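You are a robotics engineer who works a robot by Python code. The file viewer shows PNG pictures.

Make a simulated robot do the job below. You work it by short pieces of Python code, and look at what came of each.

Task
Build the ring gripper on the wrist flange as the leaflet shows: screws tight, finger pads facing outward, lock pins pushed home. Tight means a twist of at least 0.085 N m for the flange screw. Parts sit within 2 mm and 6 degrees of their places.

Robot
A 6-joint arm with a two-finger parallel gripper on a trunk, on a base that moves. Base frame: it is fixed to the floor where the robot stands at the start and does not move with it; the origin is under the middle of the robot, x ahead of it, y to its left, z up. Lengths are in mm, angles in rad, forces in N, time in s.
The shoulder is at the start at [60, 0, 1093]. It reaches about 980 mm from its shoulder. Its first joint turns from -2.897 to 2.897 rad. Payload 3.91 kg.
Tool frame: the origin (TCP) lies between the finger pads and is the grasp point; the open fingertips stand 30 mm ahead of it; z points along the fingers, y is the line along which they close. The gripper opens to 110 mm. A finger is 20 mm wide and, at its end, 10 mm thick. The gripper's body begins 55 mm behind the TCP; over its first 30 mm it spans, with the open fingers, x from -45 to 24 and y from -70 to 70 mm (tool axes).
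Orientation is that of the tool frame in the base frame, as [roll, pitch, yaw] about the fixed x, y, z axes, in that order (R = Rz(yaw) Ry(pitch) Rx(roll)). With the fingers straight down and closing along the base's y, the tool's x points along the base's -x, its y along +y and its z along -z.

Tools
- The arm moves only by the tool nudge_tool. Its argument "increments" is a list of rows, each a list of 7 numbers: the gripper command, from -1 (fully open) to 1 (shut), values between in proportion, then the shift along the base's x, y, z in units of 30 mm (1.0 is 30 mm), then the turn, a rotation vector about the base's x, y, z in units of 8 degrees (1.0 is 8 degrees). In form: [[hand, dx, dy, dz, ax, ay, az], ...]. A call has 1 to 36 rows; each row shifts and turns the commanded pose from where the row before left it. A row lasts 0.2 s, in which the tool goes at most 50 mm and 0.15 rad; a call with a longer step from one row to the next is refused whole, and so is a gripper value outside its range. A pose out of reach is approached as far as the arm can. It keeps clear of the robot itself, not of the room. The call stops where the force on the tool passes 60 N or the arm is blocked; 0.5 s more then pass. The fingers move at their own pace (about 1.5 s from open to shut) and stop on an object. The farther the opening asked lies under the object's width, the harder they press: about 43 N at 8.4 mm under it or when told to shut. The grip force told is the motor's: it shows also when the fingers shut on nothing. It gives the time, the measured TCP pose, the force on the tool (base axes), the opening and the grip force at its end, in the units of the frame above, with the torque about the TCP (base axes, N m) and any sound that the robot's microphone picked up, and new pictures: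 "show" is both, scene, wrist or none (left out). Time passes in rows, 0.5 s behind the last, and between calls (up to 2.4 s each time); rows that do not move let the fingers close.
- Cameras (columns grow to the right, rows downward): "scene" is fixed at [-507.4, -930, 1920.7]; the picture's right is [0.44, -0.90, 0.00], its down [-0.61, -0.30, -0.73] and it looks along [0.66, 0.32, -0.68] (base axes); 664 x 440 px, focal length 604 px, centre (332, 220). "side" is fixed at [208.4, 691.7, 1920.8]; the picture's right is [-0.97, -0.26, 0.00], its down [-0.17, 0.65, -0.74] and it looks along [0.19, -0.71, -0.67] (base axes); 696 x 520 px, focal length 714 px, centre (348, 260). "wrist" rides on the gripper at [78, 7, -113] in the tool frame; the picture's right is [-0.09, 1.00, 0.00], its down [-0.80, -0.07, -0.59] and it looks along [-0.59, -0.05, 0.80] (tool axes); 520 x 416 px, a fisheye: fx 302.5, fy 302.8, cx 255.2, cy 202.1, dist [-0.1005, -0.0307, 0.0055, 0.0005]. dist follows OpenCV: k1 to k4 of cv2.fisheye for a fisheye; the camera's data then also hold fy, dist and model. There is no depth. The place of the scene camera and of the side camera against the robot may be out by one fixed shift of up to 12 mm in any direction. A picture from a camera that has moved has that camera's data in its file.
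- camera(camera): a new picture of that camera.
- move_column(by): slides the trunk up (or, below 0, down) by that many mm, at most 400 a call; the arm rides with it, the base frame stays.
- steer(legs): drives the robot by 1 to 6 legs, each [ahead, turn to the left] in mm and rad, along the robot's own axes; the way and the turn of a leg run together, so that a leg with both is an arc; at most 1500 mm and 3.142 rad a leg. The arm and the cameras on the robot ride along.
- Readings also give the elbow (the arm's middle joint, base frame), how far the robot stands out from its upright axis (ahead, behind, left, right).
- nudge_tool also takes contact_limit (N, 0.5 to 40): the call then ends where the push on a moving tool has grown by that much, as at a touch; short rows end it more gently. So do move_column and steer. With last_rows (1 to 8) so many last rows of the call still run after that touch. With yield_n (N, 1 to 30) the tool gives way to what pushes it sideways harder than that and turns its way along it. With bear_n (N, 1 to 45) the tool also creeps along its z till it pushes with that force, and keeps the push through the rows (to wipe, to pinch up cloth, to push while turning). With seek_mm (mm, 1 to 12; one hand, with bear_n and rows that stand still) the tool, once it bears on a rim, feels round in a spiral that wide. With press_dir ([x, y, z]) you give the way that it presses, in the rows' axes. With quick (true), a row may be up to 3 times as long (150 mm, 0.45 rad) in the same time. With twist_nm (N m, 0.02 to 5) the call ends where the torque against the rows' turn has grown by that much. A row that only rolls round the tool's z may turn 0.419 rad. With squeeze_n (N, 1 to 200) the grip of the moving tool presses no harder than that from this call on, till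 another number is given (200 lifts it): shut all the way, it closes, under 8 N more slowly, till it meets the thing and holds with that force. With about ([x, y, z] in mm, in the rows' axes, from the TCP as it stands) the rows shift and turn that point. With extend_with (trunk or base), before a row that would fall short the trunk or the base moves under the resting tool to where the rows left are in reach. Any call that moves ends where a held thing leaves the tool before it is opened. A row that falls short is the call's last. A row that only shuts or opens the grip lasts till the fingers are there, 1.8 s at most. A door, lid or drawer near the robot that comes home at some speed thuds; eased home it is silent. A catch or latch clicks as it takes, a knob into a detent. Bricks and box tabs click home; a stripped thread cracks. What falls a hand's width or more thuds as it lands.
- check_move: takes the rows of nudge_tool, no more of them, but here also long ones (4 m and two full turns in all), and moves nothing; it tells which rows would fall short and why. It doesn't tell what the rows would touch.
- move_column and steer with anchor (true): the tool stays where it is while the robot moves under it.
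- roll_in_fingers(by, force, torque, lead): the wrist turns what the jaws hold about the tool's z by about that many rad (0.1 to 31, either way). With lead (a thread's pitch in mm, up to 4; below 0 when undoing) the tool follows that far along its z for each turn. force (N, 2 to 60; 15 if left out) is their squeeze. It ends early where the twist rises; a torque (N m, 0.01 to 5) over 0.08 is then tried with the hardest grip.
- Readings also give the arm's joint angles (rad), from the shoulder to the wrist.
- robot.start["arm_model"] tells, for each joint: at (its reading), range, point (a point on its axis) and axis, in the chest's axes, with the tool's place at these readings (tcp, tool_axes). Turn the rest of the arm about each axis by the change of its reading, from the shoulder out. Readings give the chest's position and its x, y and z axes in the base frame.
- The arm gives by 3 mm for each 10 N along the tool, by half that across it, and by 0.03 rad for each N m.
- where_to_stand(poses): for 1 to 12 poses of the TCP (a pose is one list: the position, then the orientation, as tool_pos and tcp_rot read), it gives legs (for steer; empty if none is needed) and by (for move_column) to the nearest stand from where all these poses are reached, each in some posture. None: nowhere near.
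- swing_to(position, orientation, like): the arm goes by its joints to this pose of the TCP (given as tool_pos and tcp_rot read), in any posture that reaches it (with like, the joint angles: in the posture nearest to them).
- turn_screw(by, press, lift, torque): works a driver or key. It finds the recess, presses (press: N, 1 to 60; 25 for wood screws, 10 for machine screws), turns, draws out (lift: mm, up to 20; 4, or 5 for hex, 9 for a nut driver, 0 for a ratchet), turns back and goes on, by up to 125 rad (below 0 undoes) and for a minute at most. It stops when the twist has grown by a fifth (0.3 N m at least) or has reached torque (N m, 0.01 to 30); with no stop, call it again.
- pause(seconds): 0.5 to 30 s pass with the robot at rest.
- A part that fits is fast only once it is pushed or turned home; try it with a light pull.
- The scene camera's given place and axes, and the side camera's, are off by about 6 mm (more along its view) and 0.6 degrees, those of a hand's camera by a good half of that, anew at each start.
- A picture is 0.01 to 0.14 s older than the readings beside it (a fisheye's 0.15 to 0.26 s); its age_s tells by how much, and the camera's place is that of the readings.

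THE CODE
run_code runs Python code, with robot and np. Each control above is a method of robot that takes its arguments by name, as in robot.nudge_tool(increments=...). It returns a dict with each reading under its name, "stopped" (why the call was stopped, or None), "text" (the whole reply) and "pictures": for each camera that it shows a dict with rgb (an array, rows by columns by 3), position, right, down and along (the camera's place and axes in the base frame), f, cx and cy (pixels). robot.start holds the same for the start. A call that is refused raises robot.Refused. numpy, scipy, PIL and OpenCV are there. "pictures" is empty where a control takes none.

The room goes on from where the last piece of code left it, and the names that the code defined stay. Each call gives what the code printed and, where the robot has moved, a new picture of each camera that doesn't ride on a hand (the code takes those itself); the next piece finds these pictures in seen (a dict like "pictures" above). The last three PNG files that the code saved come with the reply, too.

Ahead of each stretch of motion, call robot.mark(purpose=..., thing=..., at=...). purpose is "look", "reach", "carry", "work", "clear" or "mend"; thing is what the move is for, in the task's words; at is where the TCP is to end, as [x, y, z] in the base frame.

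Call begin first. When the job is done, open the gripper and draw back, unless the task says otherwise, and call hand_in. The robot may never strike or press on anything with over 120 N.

Request:
begin()

```text
The code runs in /workdir/runs/start0.
time_s: 0.0
tool_pos: [-210.2, -345.5, 1172.1]
tcp_rot: [3.141, 0.001, -3.141]
contact_force: [0.9, -0.4, -0.2]
wrist_torque: [0.01, 0.03, -0.01]
finger_gap: 110.1
grasp_force: 0.0
joint angles: [2.236, 0.115, 0.0, 1.854, 0.0, 1.173, -2.236]
elbow: [10.1, -64.6, 1486.3]
trunk travel left (down, up): [-518.0, 92.0]
robot x, y, heading: [-2.6, 1.5, 0.003]
stands out: [260.0, 314.0, 263.0, 415.0]
chest position: [-0.4, 0.3, 1091.7]
chest axes: [[1.0, 0.0, 0.0001], [0.0, 1.0, 0.0], [-0.0001, 0.0, 1.0]]
at 0 s; pictures: scene, side
```

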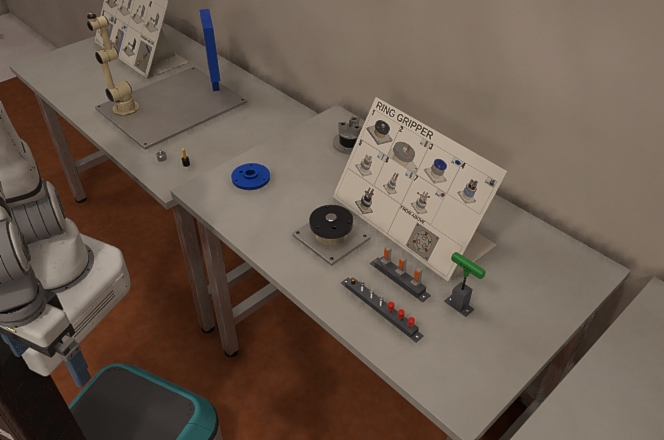

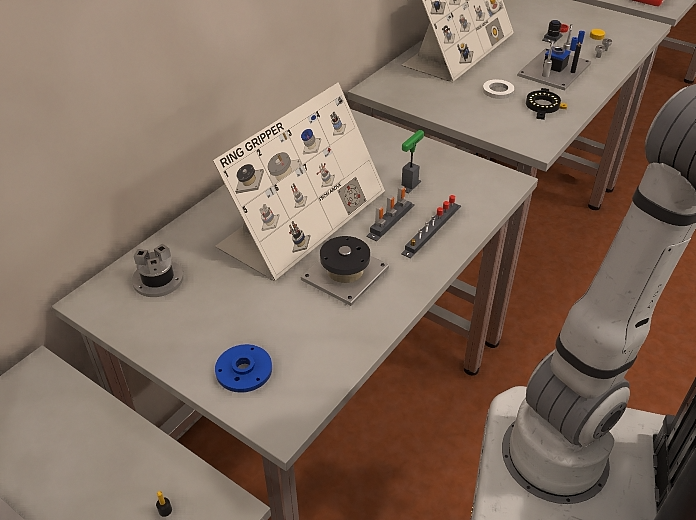

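```python
import numpy as np, cv2
from PIL import Image
print(robot.start.keys())
for k,v in robot.start.items():
    if k not in('pictures','text'): print(k,v)
for n,p in robot.start['pictures'].items():
    print(n,{k:v for k,v in p.items() if k!='rgb'})
def crop(p,box,s,name):
    im=Image.fromarray(p['rgb'] if isinstance(p,dict) else p).crop(box)
    im=im.resize((int(im.width*s),int(im.height*s)),Image.LANCZOS); im.save(name)
P=robot.start['pictures']
crop(P['scene'],(320,85,520,290),5,'a.png')
crop(P['side'],(200,70,400,290),5,'b.png')
w=robot.camera(camera='wrist')
print(w['text'])
Image.fromarray(w['pictures']['wrist']['rgb']).save('c.png')
```

```text
dict_keys(['stopped', 'text', 'time_s', 'tool_pos', 'tcp_rot', 'contact_force', 'wrist_torque', 'finger_gap', 'grasp_force', 'joint angles', 'elbow', 'trunk travel left (down, up)', 'robot x, y, heading', 'stands out', 'chest position', 'chest axes', 'pictures', 'arm_model'])
stopped None
time_s 0.0
tool_pos [-210.2, -345.5, 1172.1]
tcp_rot [3.141, 0.001, -3.141]
contact_force [0.9, -0.4, -0.2]
wrist_torque [0.01, 0.03, -0.01]
finger_gap 110.1
grasp_force 0.0
joint angles [2.236, 0.115, 0.0, 1.854, 0.0, 1.173, -2.236]
elbow [10.1, -64.6, 1486.3]
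trunk travel left (down, up) [-518.0, 92.0]
robot x, y, heading [-2.6, 1.5, 0.003]
stands out [260.0, 314.0, 263.0, 415.0]
chest position [-0.4, 0.3, 1091.7]
chest axes [[1.0, 0.0, 0.0001], [0.0, 1.0, 0.0], [-0.0001, 0.0, 1.0]]
arm_model {'at': [2.23612, 0.11484, 0.0, 1.85406, 0.0, 1.17269, -2.23594], 'range': [[-2.86234, 2.86234], [-1.46608, 2.05949], [0.0, 0.0], [0.03491, 2.56563], [-2.86234, 2.86234], [-2.00713, 2.00713], [-3.00197, 3.00197]], 'point': [[60.1, 0.0, -159.9], [60.2, 0.0, 0.1], [51.7, -10.8, 119.4], [8.7, -65.6, 393.2], [-67.7, -163.0, 382.2], [-210.8, -345.4, 284.6], [-210.9, -345.4, 214.6]], 'axis': [[-0.0001, 0.0, -1.0], [0.7868, -0.6173, -0.0001], [0.0, 0.0, 0.0], [0.7868, -0.6173, -0.0001], [-0.5691, -0.7253, -0.3875], [0.7868, -0.6172, -0.0002], [-0.0002, 0.0001, -1.0]], 'slides': [False, False, False, False, False, False, False], 'tcp': [-210.9, -345.4, 79.6], 'tool_axes': [[-1.0, 0.0, 0.0002], [0.0, 1.0, 0.0001], [-0.0002, 0.0001, -1.0]]}
scene {'position': array([-507.4, -930. , 1920.7]), 'right': array([ 0.4366, -0.8997,  0.    ]), 'down': array([-0.6114, -0.2967, -0.7336]), 'along': array([ 0.66  ,  0.3203, -0.6796]), 'f': 604.4, 'cx': 332.0, 'cy': 220.0, 'age_s': 0.059}
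wrist {'position': array([-289.4, -338.4, 1284.3]), 'right': array([8.820e-02, 9.961e-01, 8.000e-04]), 'down': array([ 0.8001, -0.0713,  0.5956]), 'along': array([ 0.5933, -0.0519, -0.8033]), 'f': 302.5, 'cx': 255.2, 'cy': 202.1, 'fy': 302.8, 'dist': array([-0.1005, -0.0307,  0.0055,  0.0005]), 'model': 'fisheye', 'age_s': 0.203}
side {'position': array([ 208.4,  691.7, 1920.8]), 'right': array([-0.9661, -0.2582,  0.    ]), 'down': array([-0.174 ,  0.6509, -0.7389]), 'along': array([ 0.1908, -0.7139, -0.6738]), 'f': 714.3, 'cx': 348.0, 'cy': 260.0, 'age_s': 0.071}
taken
at 0 s; pictures: a.png, b.png, c.png
```

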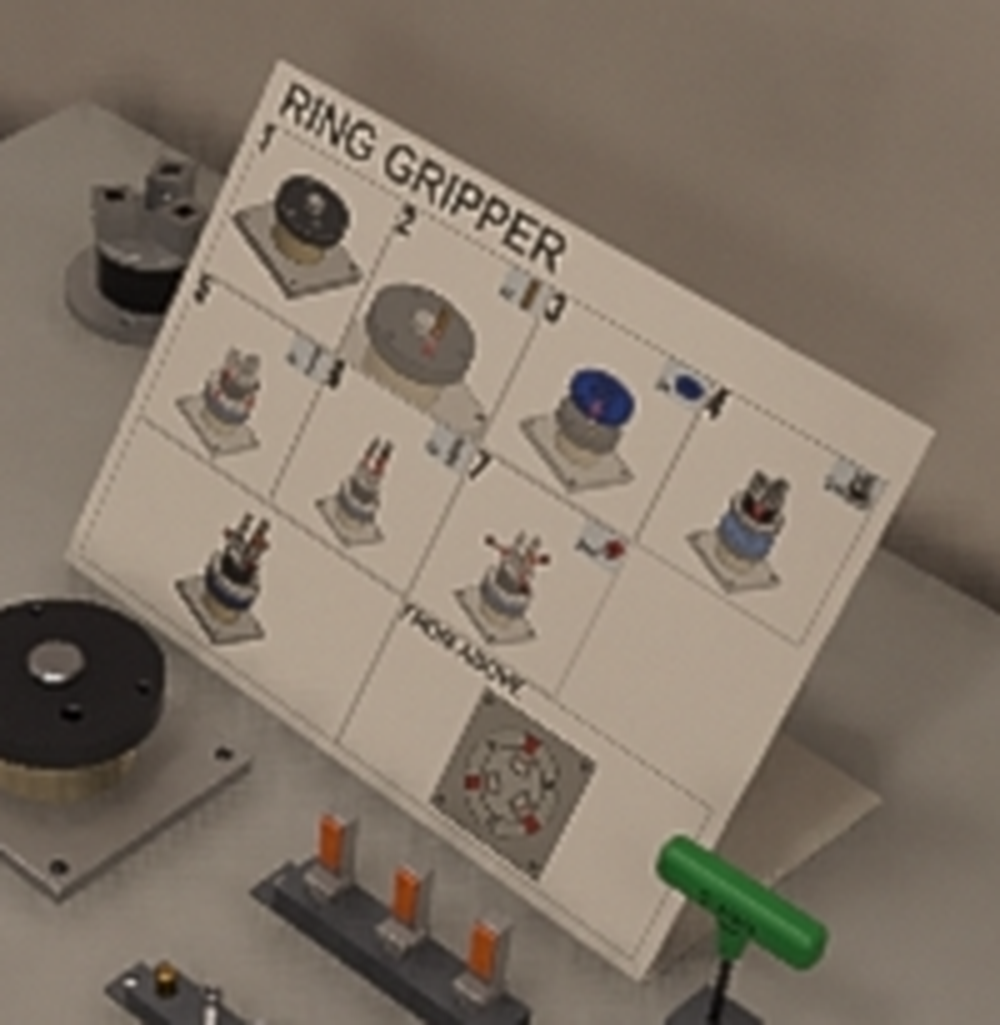

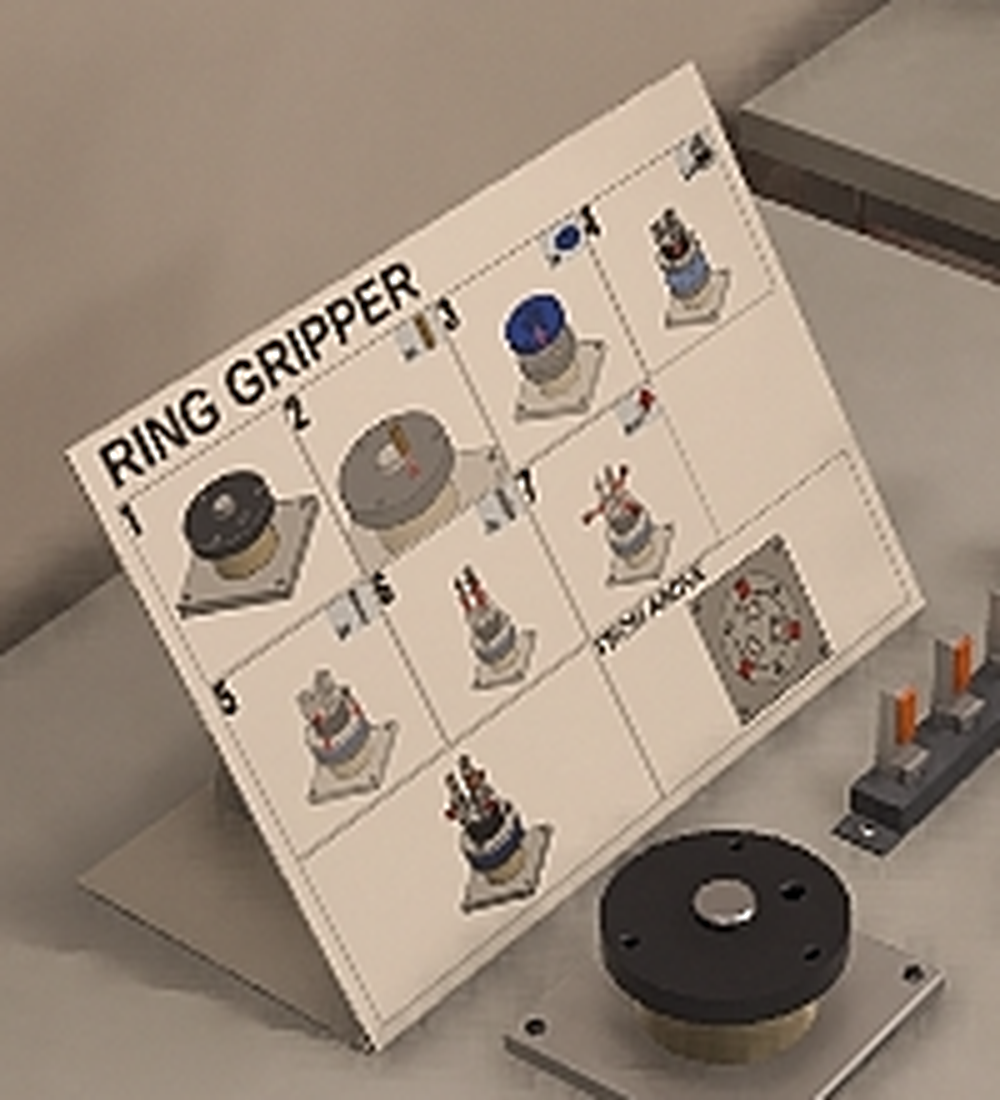

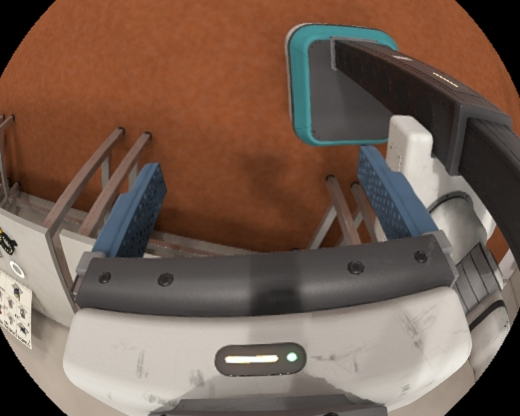

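```python
def avgcam(name,n=8):
    ps=[robot.camera(camera=name)['pictures'][name] for _ in range(n)]
    p=dict(ps[-1]); p['rgb']=np.mean([q['rgb'].astype(float) for q in ps],0).round().astype(np.uint8); return p
S=avgcam('scene',12); D=avgcam('side',12)
crop(S,(280,190,500,350),5,'a.png')
crop(D,(290,120,480,310),5,'b.png')
crop(D,(110,230,300,400),5,'c.png')
```

```text
at 0 s; pictures: a.png, b.png, c.png
```

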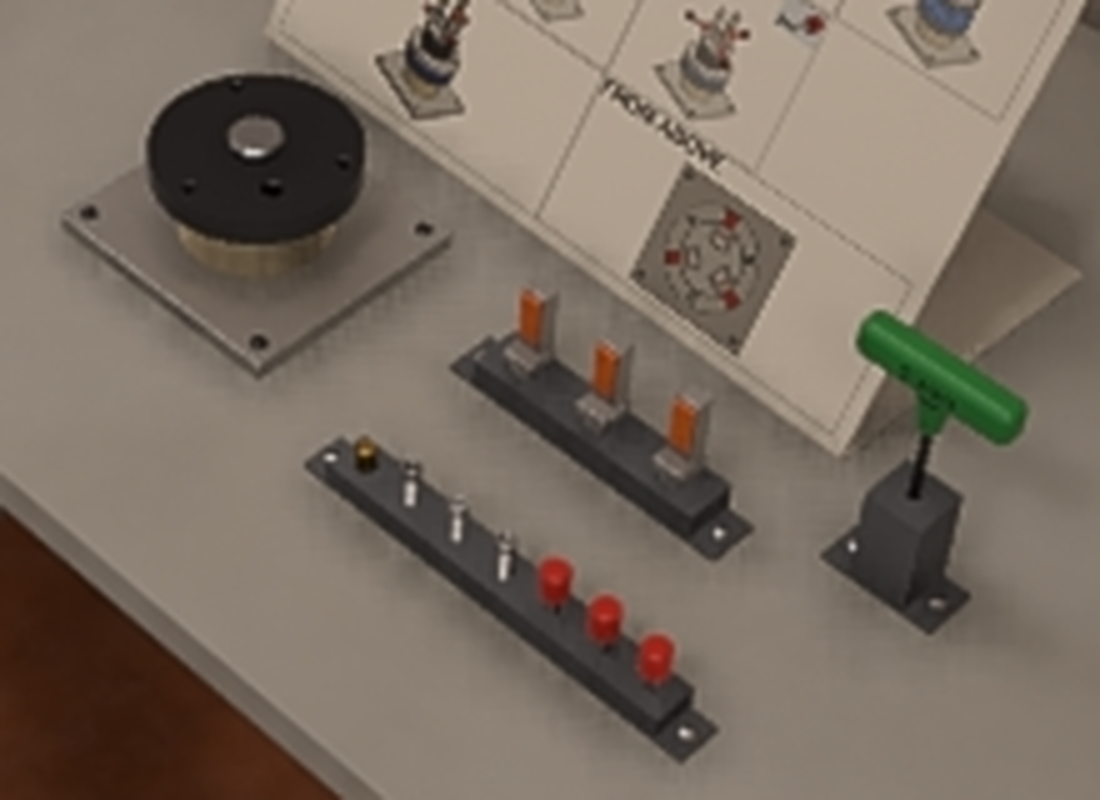

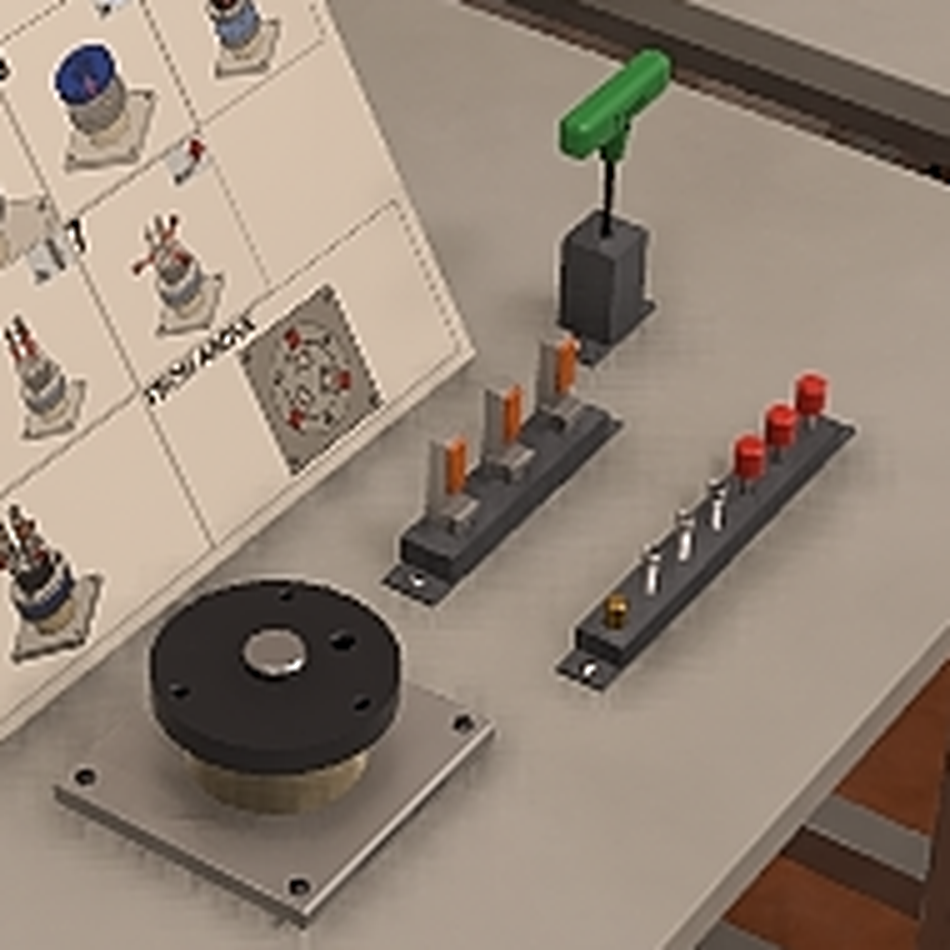

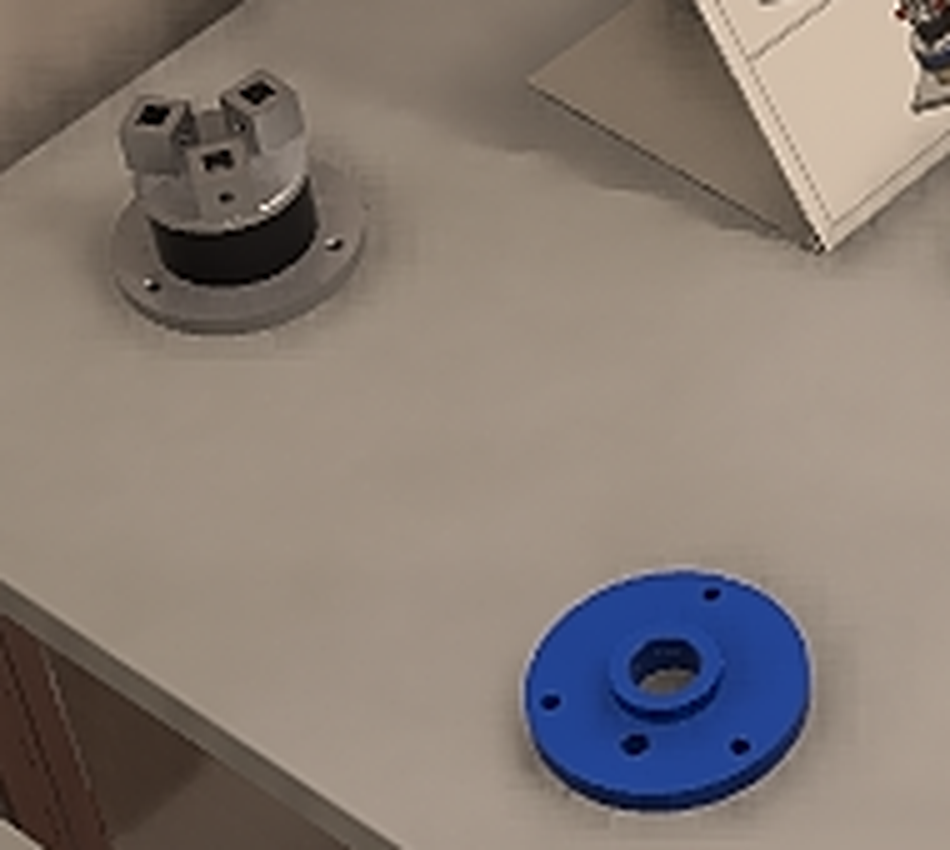

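```python
from scipy.spatial.transform import Rotation as Rot
from scipy.optimize import least_squares
def ray(p,u,v):
    if p.get('model')=='fisheye':
        K=np.array([[p['f'],0,p['cx']],[0,p['fy'],p['cy']],[0,0,1.]])
        q=cv2.fisheye.undistortPoints(np.array([[[u,v]]],float),K,np.array(p['dist'],float))[0,0]
        x,y=q
    else: x=(u-p['cx'])/p['f']; y=(v-p['cy'])/p['f']
    d=np.array(p['along'])+x*np.array(p['right'])+y*np.array(p['down']); return np.array(p['position'],float),d/np.linalg.norm(d)
def proj(p,X):
    X=np.atleast_2d(np.array(X,float))-p['position']
    c=np.stack([X@p['right'],X@p['down'],X@p['along']],1)
    if p.get('model')=='fisheye':
        r=np.hypot(c[:,0],c[:,1]); th=np.arctan2(r,c[:,2]); k=p['dist']
        td=th*(1+k[0]*th**2+k[1]*th**4+k[2]*th**6+k[3]*th**8); s=td/np.maximum(r,1e-9)
        return np.stack([p['cx']+p['f']*c[:,0]*s,p['cy']+p['fy']*c[:,1]*s],1)
    return np.stack([p['cx']+p['f']*c[:,0]/c[:,2],p['cy']+p['f']*c[:,1]/c[:,2]],1)
def tri(rs):
    A=np.zeros((3,3));b=np.zeros(3)
    for o,d in rs:
        M=np.eye(3)-np.outer(d,d);A+=M;b+=M@o
    X=np.linalg.solve(A,b); return X,[float(np.linalg.norm(np.cross(X-o,d))) for o,d in rs]
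def onz(p,u,v,z):
    o,d=ray(p,u,v); return o+d*(z-o[2])/d[2]
np.set_printoptions(precision=2,suppress=True,linewidth=150)
def sa(x,y): return (280+x/5-.5,190+y/5-.5)
def db(x,y): return (290+x/5-.5,120+y/5-.5)
pts={'boss':((255,134),(274,650)),'dowelhole':((271,187),(342,640)),'h1':((188,187),(362,704)),'h2':((343,162),(286,595)),'h3':((237,84),(179,691)),
'b1':((89,212),(299,886)),'b2':((258,342),(463,723)),'dowel':((366,447),(617,603)),'s1':((412,468),(652,553)),'s2':((459,503),(685,518)),'s3':((506,540),(717,486)),
'p1':((555,568),(750,445)),'p2':((606,606),(781,413)),'p3':((657,645),(811,383)),'f1':((537,291),(447,440)),'f2':((612,343),(503,388)),'f3':((690,396),(558,340)),'keyhole':((915,495),(607,233)),'key':((942,370),(615,98)),'r1':((330,457),(589,669))}
W={}
for k,(a,b) in pts.items():
    X,e=tri([ray(S,*sa(*a)),ray(D,*db(*b))]); W[k]=X; print(k,X,np.round(e,1))
print('blue',tri([ray(S,251,172),ray(D,110+665/5-.5,230+663/5-.5)]))
print('body',tri([ray(S,350,124),ray(D,110+210/5-.5,230+122/5-.5)]))
for nm,a,b in [('leafTL',(376,97),(213,160)),('leafTR',(507,171),(338,82)),('leafBL',(333,196),(275,280)),('leafBR',(448,280),(385,191)),('tabFL',(171,191),(287,464))]:
    print(nm,tri([ray(S,*a),ray(D,*b)]))
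crop(S,(220,100,380,205),6,'a.png')
```

```text
boss [ 514.54 -432.62  885.05] [4.1 4.1]
dowelhole [ 489.23 -453.98  878.38] [4.2 4.2]
h1 [ 470.85 -416.35  878.1 ] [3.9 3.9]
h2 [ 521.78 -478.38  877.61] [3.6 3.6]
h3 [ 550.21 -404.09  878.55] [3.1 3.1]
b1 [ 481.41 -352.47  825.32] [4.6 4.6]
b2 [ 436.67 -472.62  824.23] [4.6 4.6]
dowel [ 383.52 -555.44  839.21] [4. 4.]
s1 [ 373.11 -583.65  848.81] [4. 4.]
s2 [ 362.68 -612.17  849.34] [4.1 4.1]
s3 [ 352.22 -640.22  848.84] [4.3 4.3]
p1 [ 341.72 -668.04  854.8 ] [4. 4.]
p2 [ 331.37 -696.69  854.82] [4. 4.]
p3 [ 321.07 -724.8   854.42] [4. 4.]
f1 [ 476.86 -602.37  880.51] [3.6 3.6]
f2 [ 459.94 -647.62  880.97] [3.7 3.7]
f3 [ 443.   -692.55  881.03] [3.1 3.1]
keyhole [ 440.23 -803.38  869.71] [3. 3.]
key [ 441.35 -802.59  951.08] [2.5 2.5]
r1 [ 390.61 -533.96  814.72] [4.5 4.5]
blue (array([ 634.63, -117.61,  834.29]), [4.04928850646204, 4.049288506461803])
body (array([ 910.66, -305.47,  889.53]), [4.789605295850673, 4.7896052958503])
leafTL (array([ 796.28, -427.31, 1075.39]), [1.4968438088690863, 1.4968438088691285])
leafTR (array([ 635.79, -815.66, 1073.9 ]), [1.009245015889358, 1.0092450158890547])
leafBL (array([ 658.09, -369.29,  817.39]), [2.6417975875231385, 2.641797587523034])
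leafBR (array([ 496.68, -756.66,  815.85]), [0.8094134140770916, 0.8094134140770963])
tabFL (array([485.01,  59.34, 810.45]), [4.250757621406407, 4.250757621406422])
at 0 s; pictures: a.png
```

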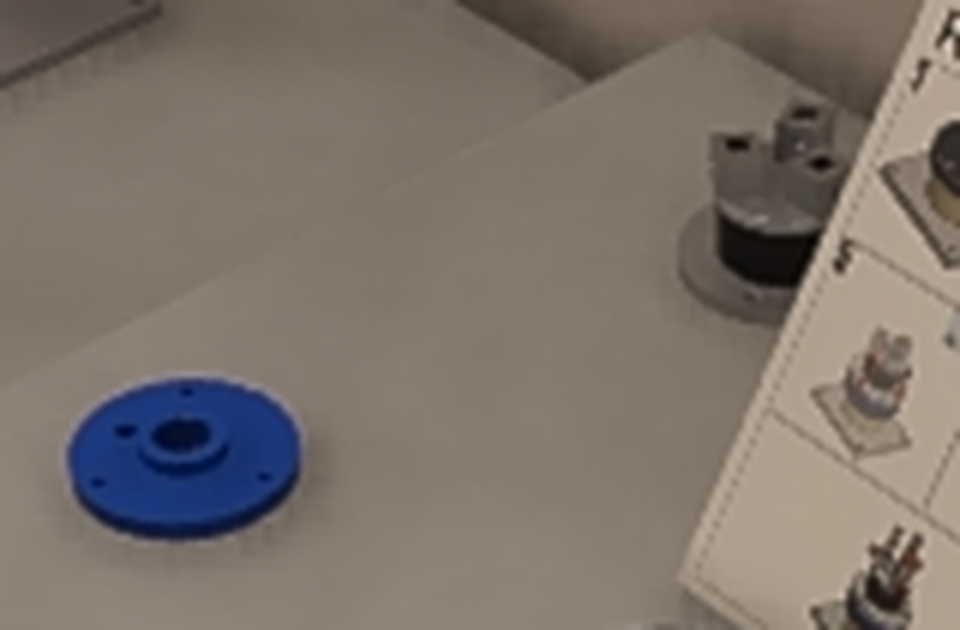

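```python
def rect(p,quad,name,w=1260,h=900):
    H=cv2.getPerspectiveTransform(np.float32(quad),np.float32([[0,0],[w,0],[w,h],[0,h]]))
    im=cv2.warpPerspective(p['rgb'],H,(w,h),flags=cv2.INTER_LANCZOS4); Image.fromarray(im).save(name)
rect(D,[(212.5,160),(338,82),(385,190.5),(275,280)],'a.png')
rect(S,[(375.3,96.3),(506.5,171),(447.5,281),(332.5,196)],'b.png')
AM=robot.start['arm_model']
def fk_chest(q):
    T=np.eye(4); pts=[]
    for i in range(7):
        a=np.array(AM['axis'][i]);p=np.array(AM['point'][i])
        pts.append((T@np.r_[p,1])[:3])
        if np.linalg.norm(a)<.5: continue
        R=Rot.from_rotvec(a/np.linalg.norm(a)*(q[i]-AM['at'][i])).as_matrix()
        M=np.eye(4);M[:3,:3]=R;M[:3,3]=p-R@p;T=T@M
    return (T@np.r_[AM['tcp'],1])[:3],T[:3,:3]@np.array(AM['tool_axes']).T,np.array(pts)
print(fk_chest([0,0,0,0.035,0,0,0]))
def Rz(d): return Rot.from_euler('z',d,degrees=True).as_matrix()
R0=np.diag([-1.,1,-1])
def Rd(yaw): return Rz(yaw)@R0
def eul(R): return Rot.from_matrix(R).as_euler('xyz').tolist()
def pose(p,R): return [float(x) for x in p]+eul(R)
ps=[pose([910,-305,870],Rd(-20)),pose([910,-305,1000],Rd(-20)),pose([441,-803,1080],Rd(-20)),pose([514,-432,900],Rd(-20)),pose([514,-432,1100],Rd(-20)),pose([383,-555,860],Rd(-20)),pose([634,-117,850],Rd(-20))]
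r=robot.where_to_stand(poses=ps);print(r['text'])
im=Image.new('RGB',(1400,900)); im.paste(Image.fromarray(S['rgb']).crop((0,90,260,440)).resize((650,875),Image.LANCZOS),(0,0)); im.paste(Image.fromarray(D['rgb']).crop((420,170,696,520)).resize((690,875),Image.LANCZOS),(660,0)); im.save('c.png')
```

```text
(array([ 80.32,  -0.02, 976.05]), array([[ 1.  ,  0.  ,  0.04],
       [-0.  ,  1.  ,  0.  ],
       [-0.04, -0.  ,  1.  ]]), array([[  60.1 ,    0.  , -159.9 ],
       [  60.06,    0.07,    0.1 ],
       [  60.07,    0.04,  120.19],
       [  97.94,    0.01,  400.16],
       [  64.27,    0.03,  519.79],
       [  73.21,    0.05,  771.17],
       [  75.6 ,   -0.01,  841.13]]))
legs: [[0.0, -0.785], [318.2, 0.0], [0.0, 0.785]]
by: 0.0
at 0 s; pictures: scene, side, a.png, b.png, c.png
```

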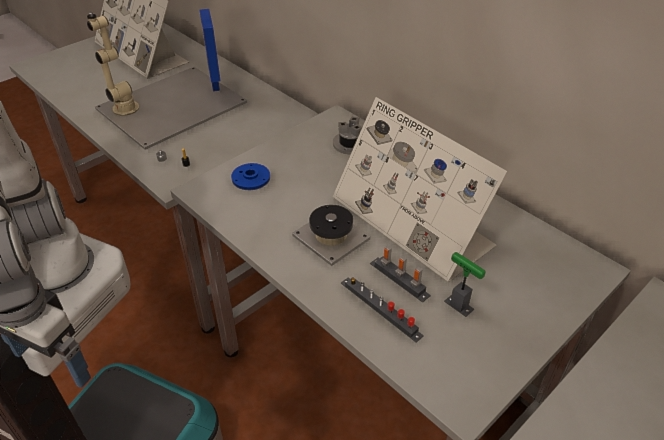

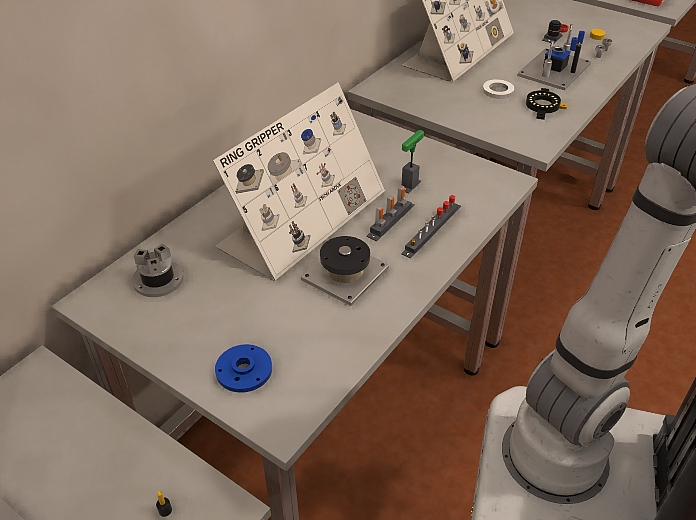

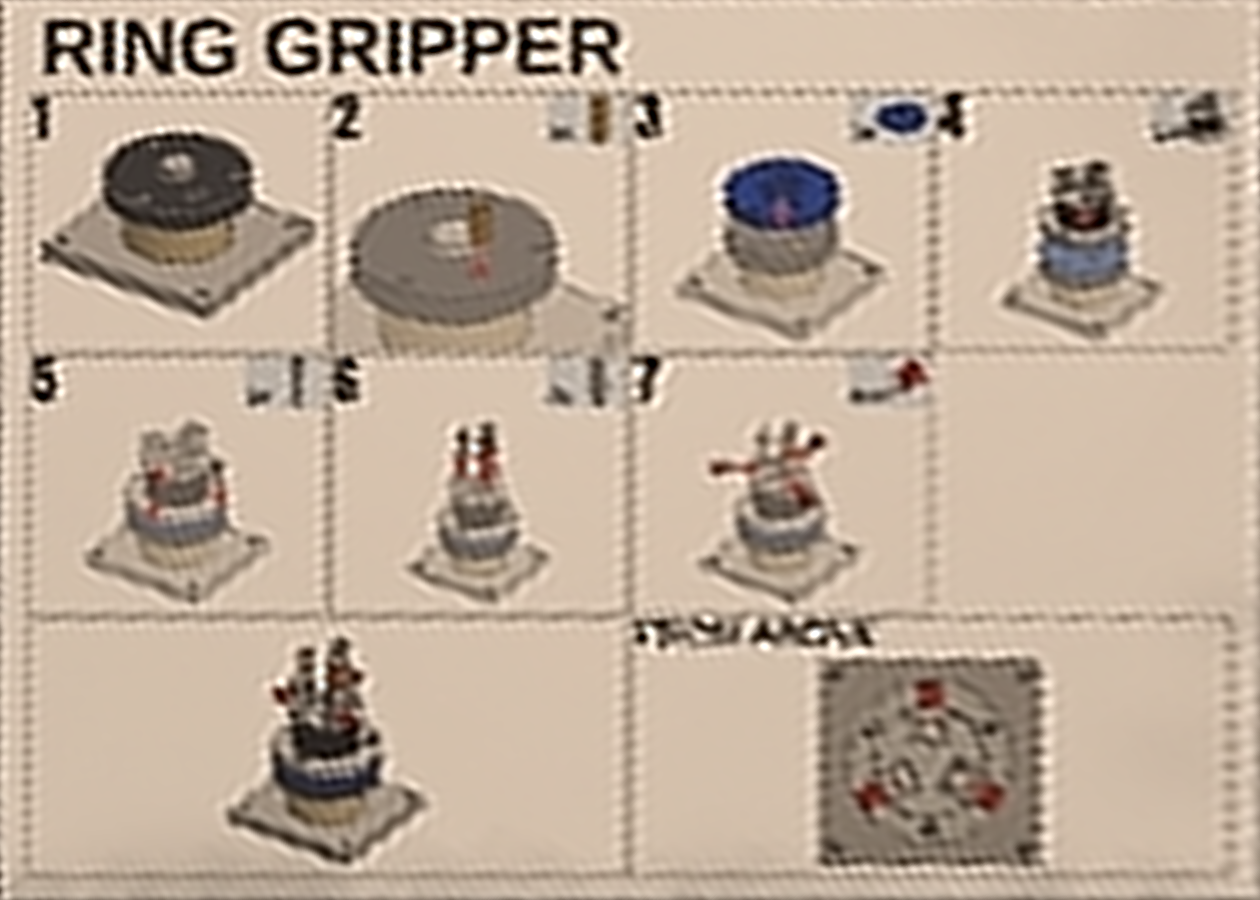

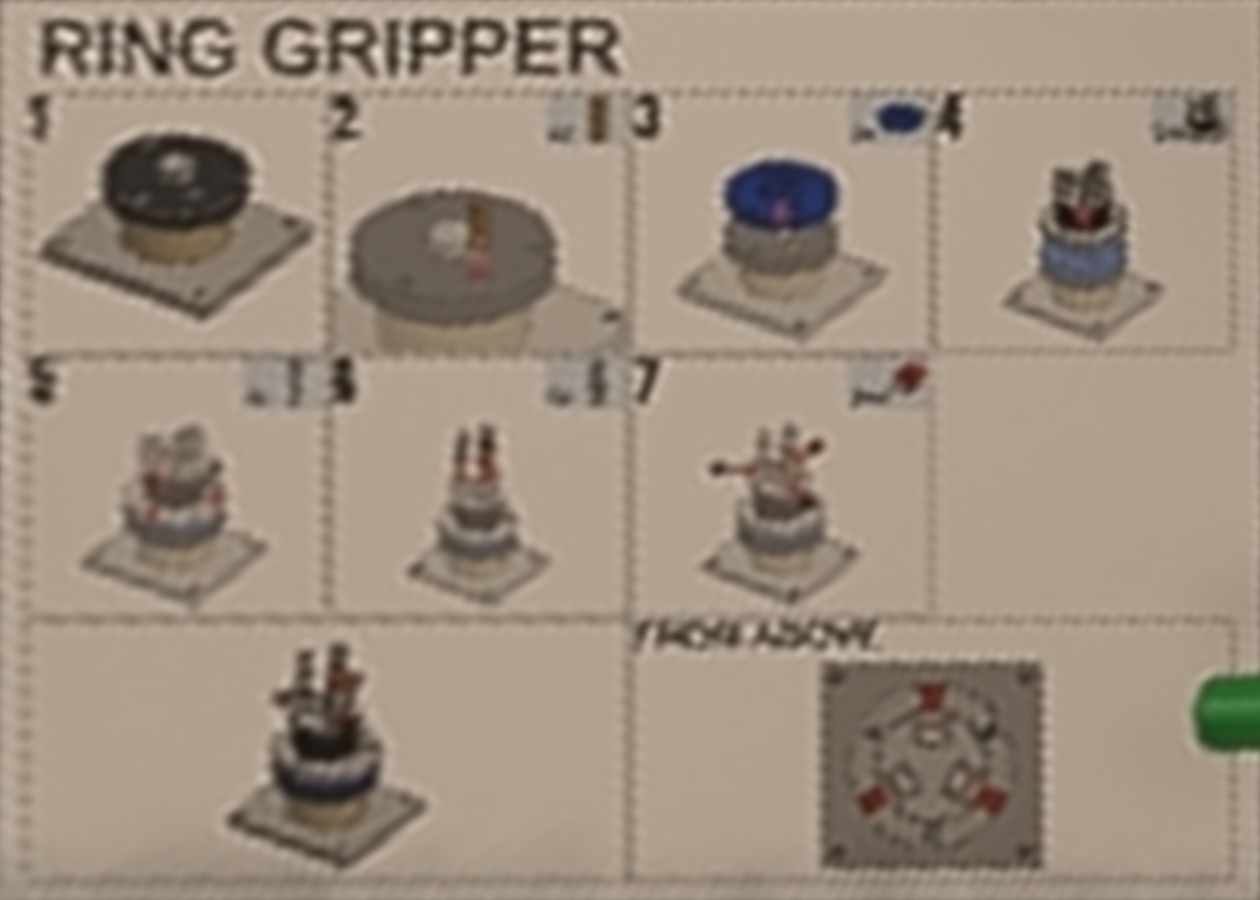

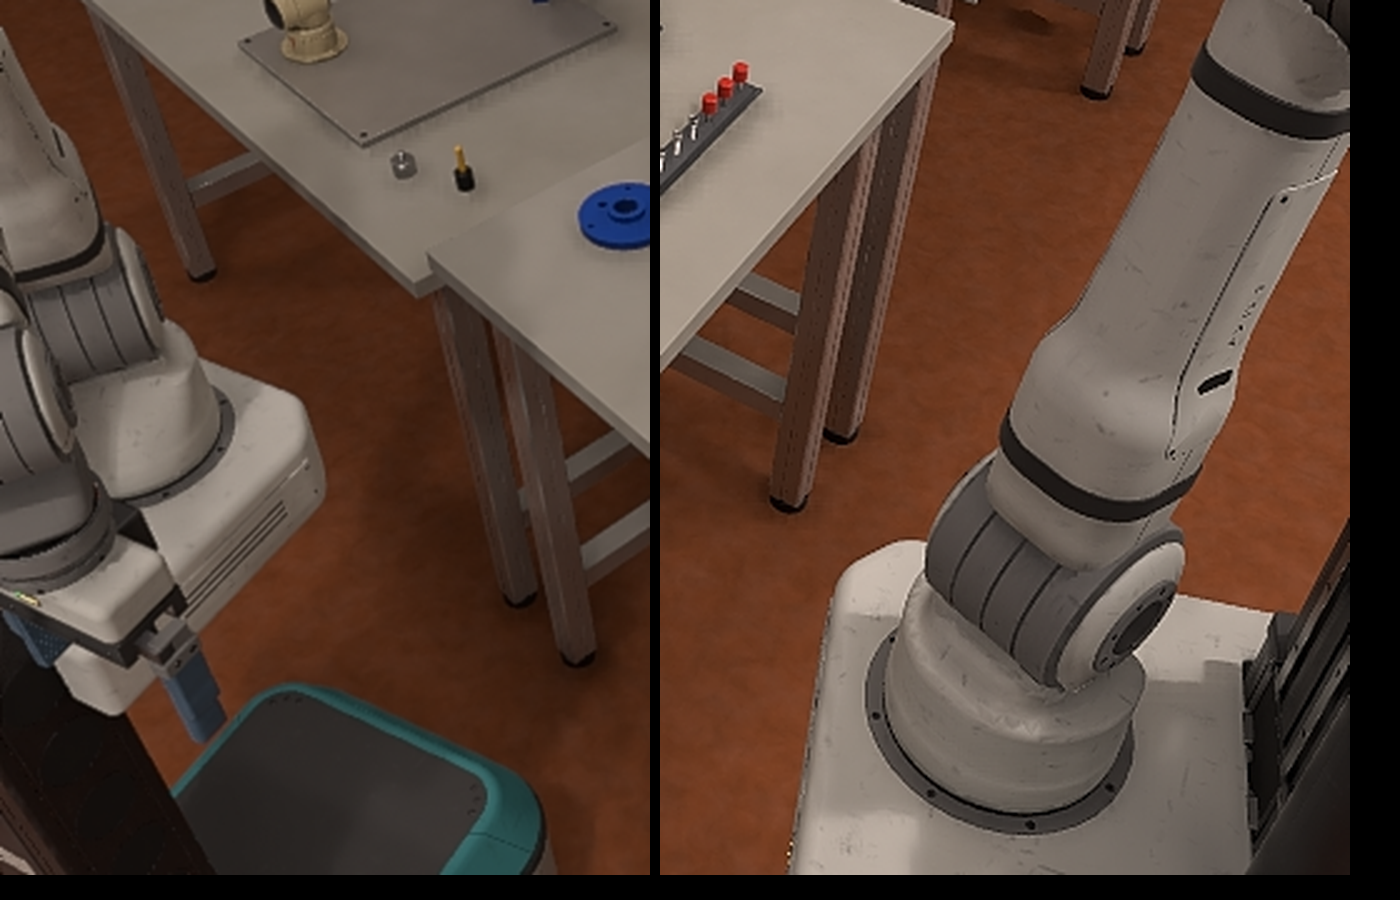

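```python
TA=-20.3
U=Rz(TA)@[1,0,0];V=Rz(TA)@[0,1,0];Z=np.array([0,0,1.])
def Ry(d): return Rot.from_euler('y',d,degrees=True).as_matrix()
def Rt(yaw,tilt): return Rz(yaw)@Ry(-tilt)@R0   # tilt>0: fingers point ahead (along yaw)
lo=np.array(AM['range'])[:,0];hi=np.array(AM['range'])[:,1];act=[0,1,3,4,5,6]
def ik(p,R,chest,hd,q0=None):
    pc=Rz(hd).T@(np.array(p)-chest);Rc=Rz(hd).T@R
    def full(x): q=np.zeros(7);q[act]=x;return q
    def f(x):
        a,b,_=fk_chest(full(x));return np.r_[a-pc,200*Rot.from_matrix(b@Rc.T).as_rotvec()]
    best=None
    for j7 in ([0,-2,2] if q0 is None else [0]):
        x0=np.array([-np.arctan2(pc[1],pc[0]-60),.3,1.8,0,1.,j7]) if q0 is None else np.array(q0)[act]
        s=least_squares(f,np.clip(x0,lo[act]+1e-3,hi[act]-1e-3),bounds=(lo[act],hi[act]))
        if best is None or s.cost<best.cost-1e-3: best=s
    return full(best.x),np.sqrt(2*best.cost)
C=np.array([514.5,-432.6,0])
tests={'body':([910,-305,870],Rd(0)),'bodyup':([910,-305,960],Rd(0)),'blue':([634,-117,850],Rd(20)),'key':([441,-803,960],Rd(TA-90)),'flange':(C+900*Z,Rd(TA)),'screwfront':(C-46*U+930*Z,Rd(TA)),'keyfront':(C-46*U+1040*Z,Rd(TA)),'dowel':([383,-555,860],Rd(TA))}
for a in (0,120,-120):
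    e=Rz(TA+a)@[1,0,0]
    for rr in (55,95): tests[f'pin{a}_{rr}']=(C+rr*e+985*Z,Rt(TA+a,-35))
for k in('p1','p3'):
    for yy in (0,-30):
        R=Rt(TA+yy,55); tests[k+str(yy)]=(W[k]-7*Z-22*R[:,2],R)
for u0,v0 in [(190,-190),(180,-150)]:
    ch=u0*U+v0*V+1091.7*Z; print(u0,v0,ch)
    for k,(p,R) in tests.items():
        q,e=ik(p,R,ch,TA);print('  ',k,q,round(e,1))
print(tri([ray(S,120,250),ray(D,517,385)]), onz(S,120,250,930),onz(D,492,400,930),onz(D,478,519,930))
```

```text
190 -190 [ 112.28 -244.12 1091.7 ]
   body [-0.3   1.23  0.    0.77  0.    1.15 -0.05] 0.0
   bodyup [-0.3   1.12  0.    0.73  0.    1.29 -0.05] 0.0
   blue [-0.66  0.71  0.    1.97  0.    0.46 -0.04] 0.0
   key [0.75 0.72 0.   1.53 0.   0.89 0.82] 0.0
   flange [ 0.1   0.46  0.    2.3   0.    0.38 -0.1 ] 0.0
   screwfront [ 0.11  0.31  0.    2.43  0.    0.4  -0.11] 0.0
   keyfront [ 0.11  0.05  0.    2.34  0.    0.75 -0.11] 0.0
   dowel [ 0.58  0.54  0.    2.37  0.    0.24 -0.58] 0.0
   pin0_55 [ 0.07  0.64  0.    1.72 -0.04  1.39 -0.05] 0.0
   pin0_95 [ 0.06  0.72  0.    1.57 -0.04  1.46 -0.05] 0.0
   pin120_55 [-0.36  0.23  0.    2.48 -1.14  0.67 -0.73] 0.0
   pin120_95 [-0.49  0.22  0.    2.49 -1.06  0.72 -0.68] 0.0
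   pin-120_55 [0.56 0.28 0.   2.39 0.97 0.77 0.71] 0.0
   pin-120_95 [0.68 0.29 0.   2.37 0.9  0.81 0.68] 0.0
   p10 [ 1.22  0.78  0.    2.38 -1.21 -0.97 -0.03] 0.0
   p1-30 [ 1.01  0.79  0.    2.57 -0.44 -1.15 -0.11] 3.3
   p30 [ 1.27  0.81  0.    2.22 -1.35 -0.93  0.14] 0.0
   p3-30 [ 1.11  0.78  0.    2.44 -0.56 -1.02 -0.05] 0.0
180 -150 [ 116.78 -203.13 1091.7 ]
   body [-0.24  1.22  0.    0.78  0.    1.14 -0.11] 0.0
   bodyup [-0.24  1.11  0.    0.74  0.    1.28 -0.11] 0.0
   blue [-0.58  0.69  0.    2.02  0.    0.43 -0.12] 0.0
   key [0.78 0.8  0.   1.38 0.   0.97 0.79] 0.0
   flange [ 0.19  0.48  0.    2.25  0.    0.41 -0.19] 0.0
   screwfront [ 0.22  0.34  0.    2.38  0.    0.42 -0.22] 0.0
   keyfront [ 0.22  0.09  0.    2.29  0.    0.76 -0.22] 0.0
   dowel [ 0.65  0.57  0.    2.28  0.    0.3  -0.65] 0.0
   pin0_55 [ 0.14  0.67  0.    1.67 -0.08  1.41 -0.1 ] 0.0
   pin0_95 [ 0.13  0.75  0.    1.51 -0.07  1.49 -0.1 ] 0.0
   pin120_55 [-0.23  0.22  0.    2.49 -1.23  0.62 -0.76] 0.0
   pin120_95 [-0.36  0.21  0.    2.51 -1.16  0.67 -0.71] 0.0
   pin-120_55 [0.64 0.33 0.   2.3  0.89 0.82 0.73] 0.0
   pin-120_95 [0.74 0.35 0.   2.28 0.83 0.86 0.69] 0.0
   p10 [ 1.23  0.8   0.    2.26 -1.28 -0.94  0.09] 0.0
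   p1-30 [ 1.05  0.78  0.    2.47 -0.49 -1.06 -0.06] 0.0
   p30 [ 1.28  0.84  0.    2.09  1.71  0.91 -2.89] 0.0
   p3-30 [ 1.14  0.79  0.    2.32 -0.62 -0.94  0.02] 0.0
(array([128.51, -98.31, 962.36]), [1.7754061498630664, 1.7754061498629536]) [151.92 -70.55 930.  ] [162.33 -80.95 930.  ] [157.77 139.46 930.  ]
at 0 s; pictures: none, as the robot has not moved
```

```python
w0=robot.start['pictures']['wrist']
def Rc(p): 
    M=np.stack([p['right'],p['down'],p['along']],1); u,_,vt=np.linalg.svd(M); return u@vt
Rtool0=np.array(robot.start['chest axes']).T@np.array(AM['tool_axes']).T
ptool0=np.array(robot.start['chest position'])+np.array(robot.start['chest axes']).T@np.array(AM['tcp'])
RCT=Rtool0.T@Rc(w0); PCT=Rtool0.T@(w0['position']-ptool0); print(RCT,PCT)
robot.mark(purpose='reach',thing='dowel pin',at=[383,-555,860])
r=robot.steer(legs=[[0,-1.077],[243,0],[0,0.72]]);print(r['text'])
```

```text
[[-0.09 -0.8  -0.59]
 [ 1.   -0.07 -0.05]
 [-0.   -0.6   0.8 ]] [  78.1     6.71 -113.01]
time_s: 7.2
tool_pos: [-199.6, -460.0, 1172.1]
tcp_rot: [3.14, -0.001, 2.8]
contact_force: [-0.1, -0.4, 0.4]
wrist_torque: [0.0, 0.0, 0.03]
finger_gap: 110.1
grasp_force: 0.0
joint angles: [2.236, 0.115, 0.0, 1.854, -0.003, 1.175, -2.234]
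elbow: [99.2, -272.2, 1486.1]
trunk travel left (down, up): [-517.0, 93.0]
robot x, y, heading: [115.3, -204.5, -0.341]
stands out: [260.0, 315.0, 263.0, 415.0]
chest position: [114.8, -205.3, 1092.2]
chest axes: [[0.9425, -0.3342, 0.0004], [0.3342, 0.9425, -0.0001], [-0.0004, 0.0002, 1.0]]
at 7 s; pictures: scene, side
```

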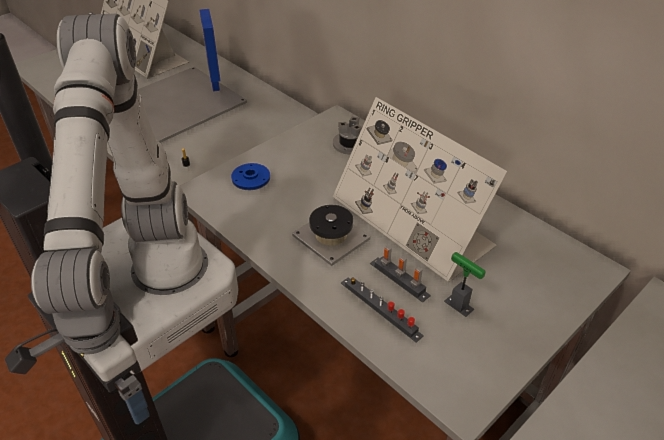

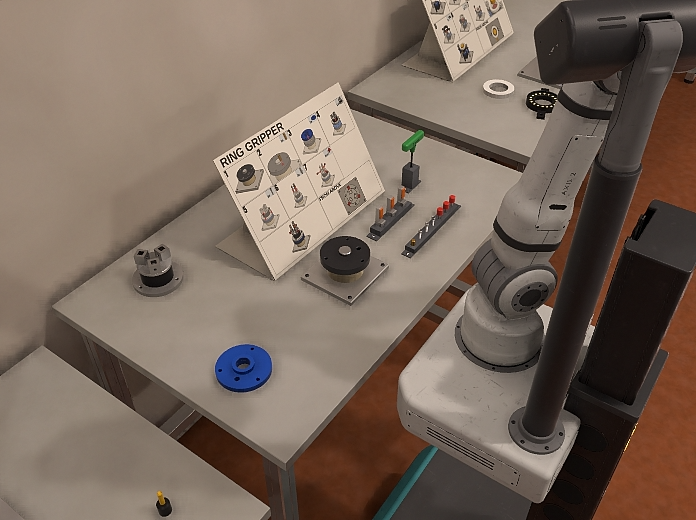

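```python
from scipy.spatial.transform import Slerp
from scipy.ndimage import gaussian_filter1d
def toolpose(p):
    R=Rc(p)@RCT.T; return np.array(p['position'])-R@PCT,R
def cur(): return toolpose(robot.camera(camera='wrist')['pictures']['wrist'])
G={'gap':110.}
def gcmd(gap): return float(np.clip(1-gap/55.,-1,1))
def plan(wps,gap=None,step=36,astep=7.,start=None,blend=0.06,gspan=(0,.7),nmin=2):
    p0,Rs=start if start is not None else cur()
    Ps=[p0];RR=[Rs]
    for w in wps:
        Ps.append(np.array(w[0],float));RR.append(RR[-1] if w[1] is None else w[1])
    Ps=np.array(Ps);RR=Rot.from_matrix(np.array(RR))
    c=[max(np.linalg.norm(Ps[i+1]-Ps[i])/step,np.degrees((RR[i+1]*RR[i].inv()).magnitude())/astep,1e-3) for i in range(len(wps))]
    t=np.r_[0,np.cumsum(c)];L=t[-1];tt=np.linspace(0,L,801)
    PP=np.stack([np.interp(tt,t,Ps[:,k]) for k in range(3)],1)
    if len(wps)>1 and blend>0:
        sg=min(blend*800,0.6/L*800);pad=int(4*sg)+1
        E=np.vstack([2*PP[0]-PP[pad:0:-1],PP,2*PP[-1]-PP[-2:-pad-2:-1]]);PP=gaussian_filter1d(E,sg,axis=0)[pad:-pad]
    n=max(nmin,int(np.ceil(L+1.6)))
    v=np.minimum(1,np.minimum(np.arange(n)+1,n-np.arange(n))/2.5);s=np.r_[0,np.cumsum(v)]/v.sum()*L;s=np.clip(s,0,L)
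    Q=np.stack([np.interp(s,tt,PP[:,k]) for k in range(3)],1);O=Slerp(t,RR)(s)
    g0=G['gap'];g1=g0 if gap is None else gap;rows=[]
    for i in range(n):
        a=np.clip(((i+1)/n-gspan[0])/(gspan[1]-gspan[0]),0,1)
        if abs(g1-g0)<25: a=1. if (i+1)/n>gspan[0] else 0.
        rows.append([gcmd(g0+(g1-g0)*a)]+((Q[i+1]-Q[i])/30).tolist()+((O[i+1]*O[i].inv()).as_rotvec(degrees=True)/8).tolist())
    return rows,g1
def brief(r,tgt=None):
    p,R=cur()
    print('t',r['time_s'],'pos',p,'read',r['tool_pos'],'F',r['contact_force'],'T',r['wrist_torque'],'gap',r['finger_gap'],r['grasp_force'],'stop',r['stopped'])
    if tgt is not None: print('   err',p-tgt[0],None if tgt[1] is None else Rot.from_matrix(R@tgt[1].T).as_rotvec(degrees=True),'q',r['joint angles'],'chest z',r['chest position'][2])
    ex={k:v for k,v in r.items() if k not in robot.start}
    if ex: print('   ',ex)
def go(wps,gap=None,check=True,kw={},**a):
    rows,g1=plan(wps,gap,**a)
    for i in range(0,len(rows),36):
        if check:
            c=robot.check_move(increments=rows[i:i+36])
            if G.get('ok') is not None and c['text']!=G['ok']: print('CHECK:',c['text']);raise RuntimeError('check')
        r=robot.nudge_tool(increments=rows[i:i+36],**kw)
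        if r['stopped']: break
    G['gap']=g1;brief(r,wps[-1]);return r
VW={}
def snap(name,n=6,s=2,save='w.png'):
    p=avgcam('wrist',n);VW[name]=p
    if save: crop(p,(0,0,520,416),s,save)
    return p
print(cur())
sh=np.array([171.3,-225.4,0])
def pol(a,r,z): return sh+Rz(a)@[r,0,0]+z*Z
wps=[(pol(-125,410,1172),Rt(TA,6)),(pol(-100,390,1165),Rt(TA,14)),(pol(-75,385,1150),Rt(TA,24)),(np.array([430,-510,1120]),Rt(TA,35))]
rows,_=plan(wps,60);print(len(rows));c=robot.check_move(increments=rows);print(c['text'])
```

```text
(array([-200.54, -459.33, 1171.51]), array([[-0.94,  0.33, -0.  ],
       [ 0.33,  0.94,  0.  ],
       [ 0.  ,  0.  , -1.  ]]))
21
every row is in reach
at 7 s; pictures: scene, side
```

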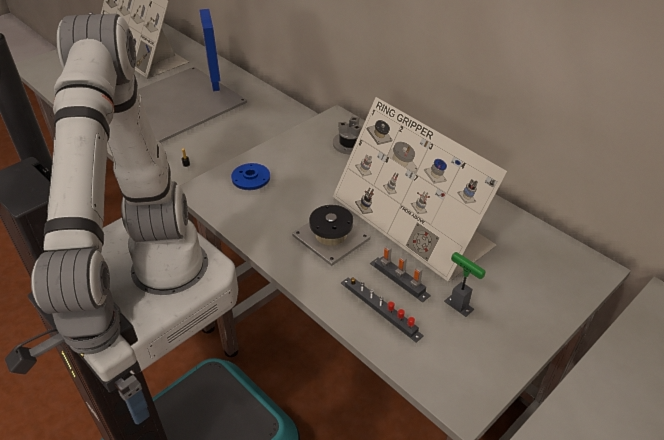

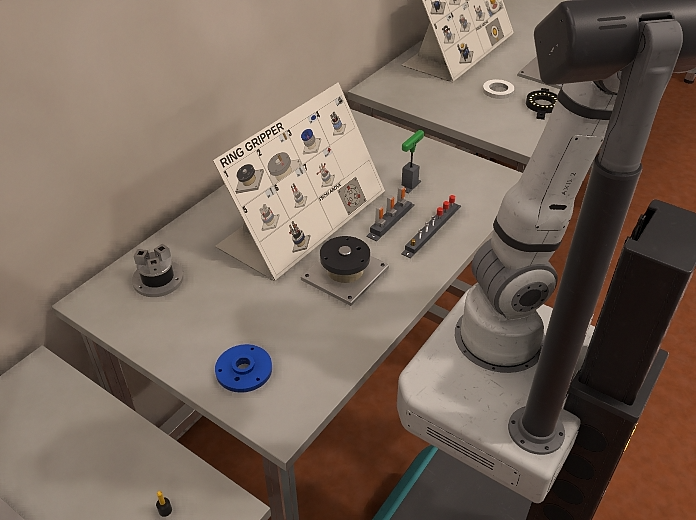

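```python
G['ok']='every row is in reach'
robot.mark(purpose='reach',thing='dowel pin',at=[383,-555,860])
wps=[(pol(-125,410,1172),Rt(TA,6)),(pol(-100,395,1160),Rt(TA,14)),(pol(-72,400,1130),Rt(TA,24)),(665*U-335*V+1075*Z,Rt(TA,35))]
r=go(wps)
p=snap('leaf')
Image.fromarray(p['rgb'][::-1,::-1]).crop((60,150,470,416)).resize((1640,1064),Image.LANCZOS).save('w.png')
```

```text
t 12.3 pos [ 509.55 -543.01 1074.78] read [507.9, -543.7, 1076.0] F [0.4, 0.4, 0.6] T [-0.02, -0.01, -0.02] gap 110.1 0.0 stop None
   err [ 2.07  1.9  -0.22] [0.06 0.1  0.06] q [0.545, 0.099, 0.0, 2.286, 0.965, 0.365, -1.382] chest z 1092.3
    {"joints allow a turn about the tool's z of": [4.363, -1.571]}
at 12 s; pictures: scene, side, w.png
```

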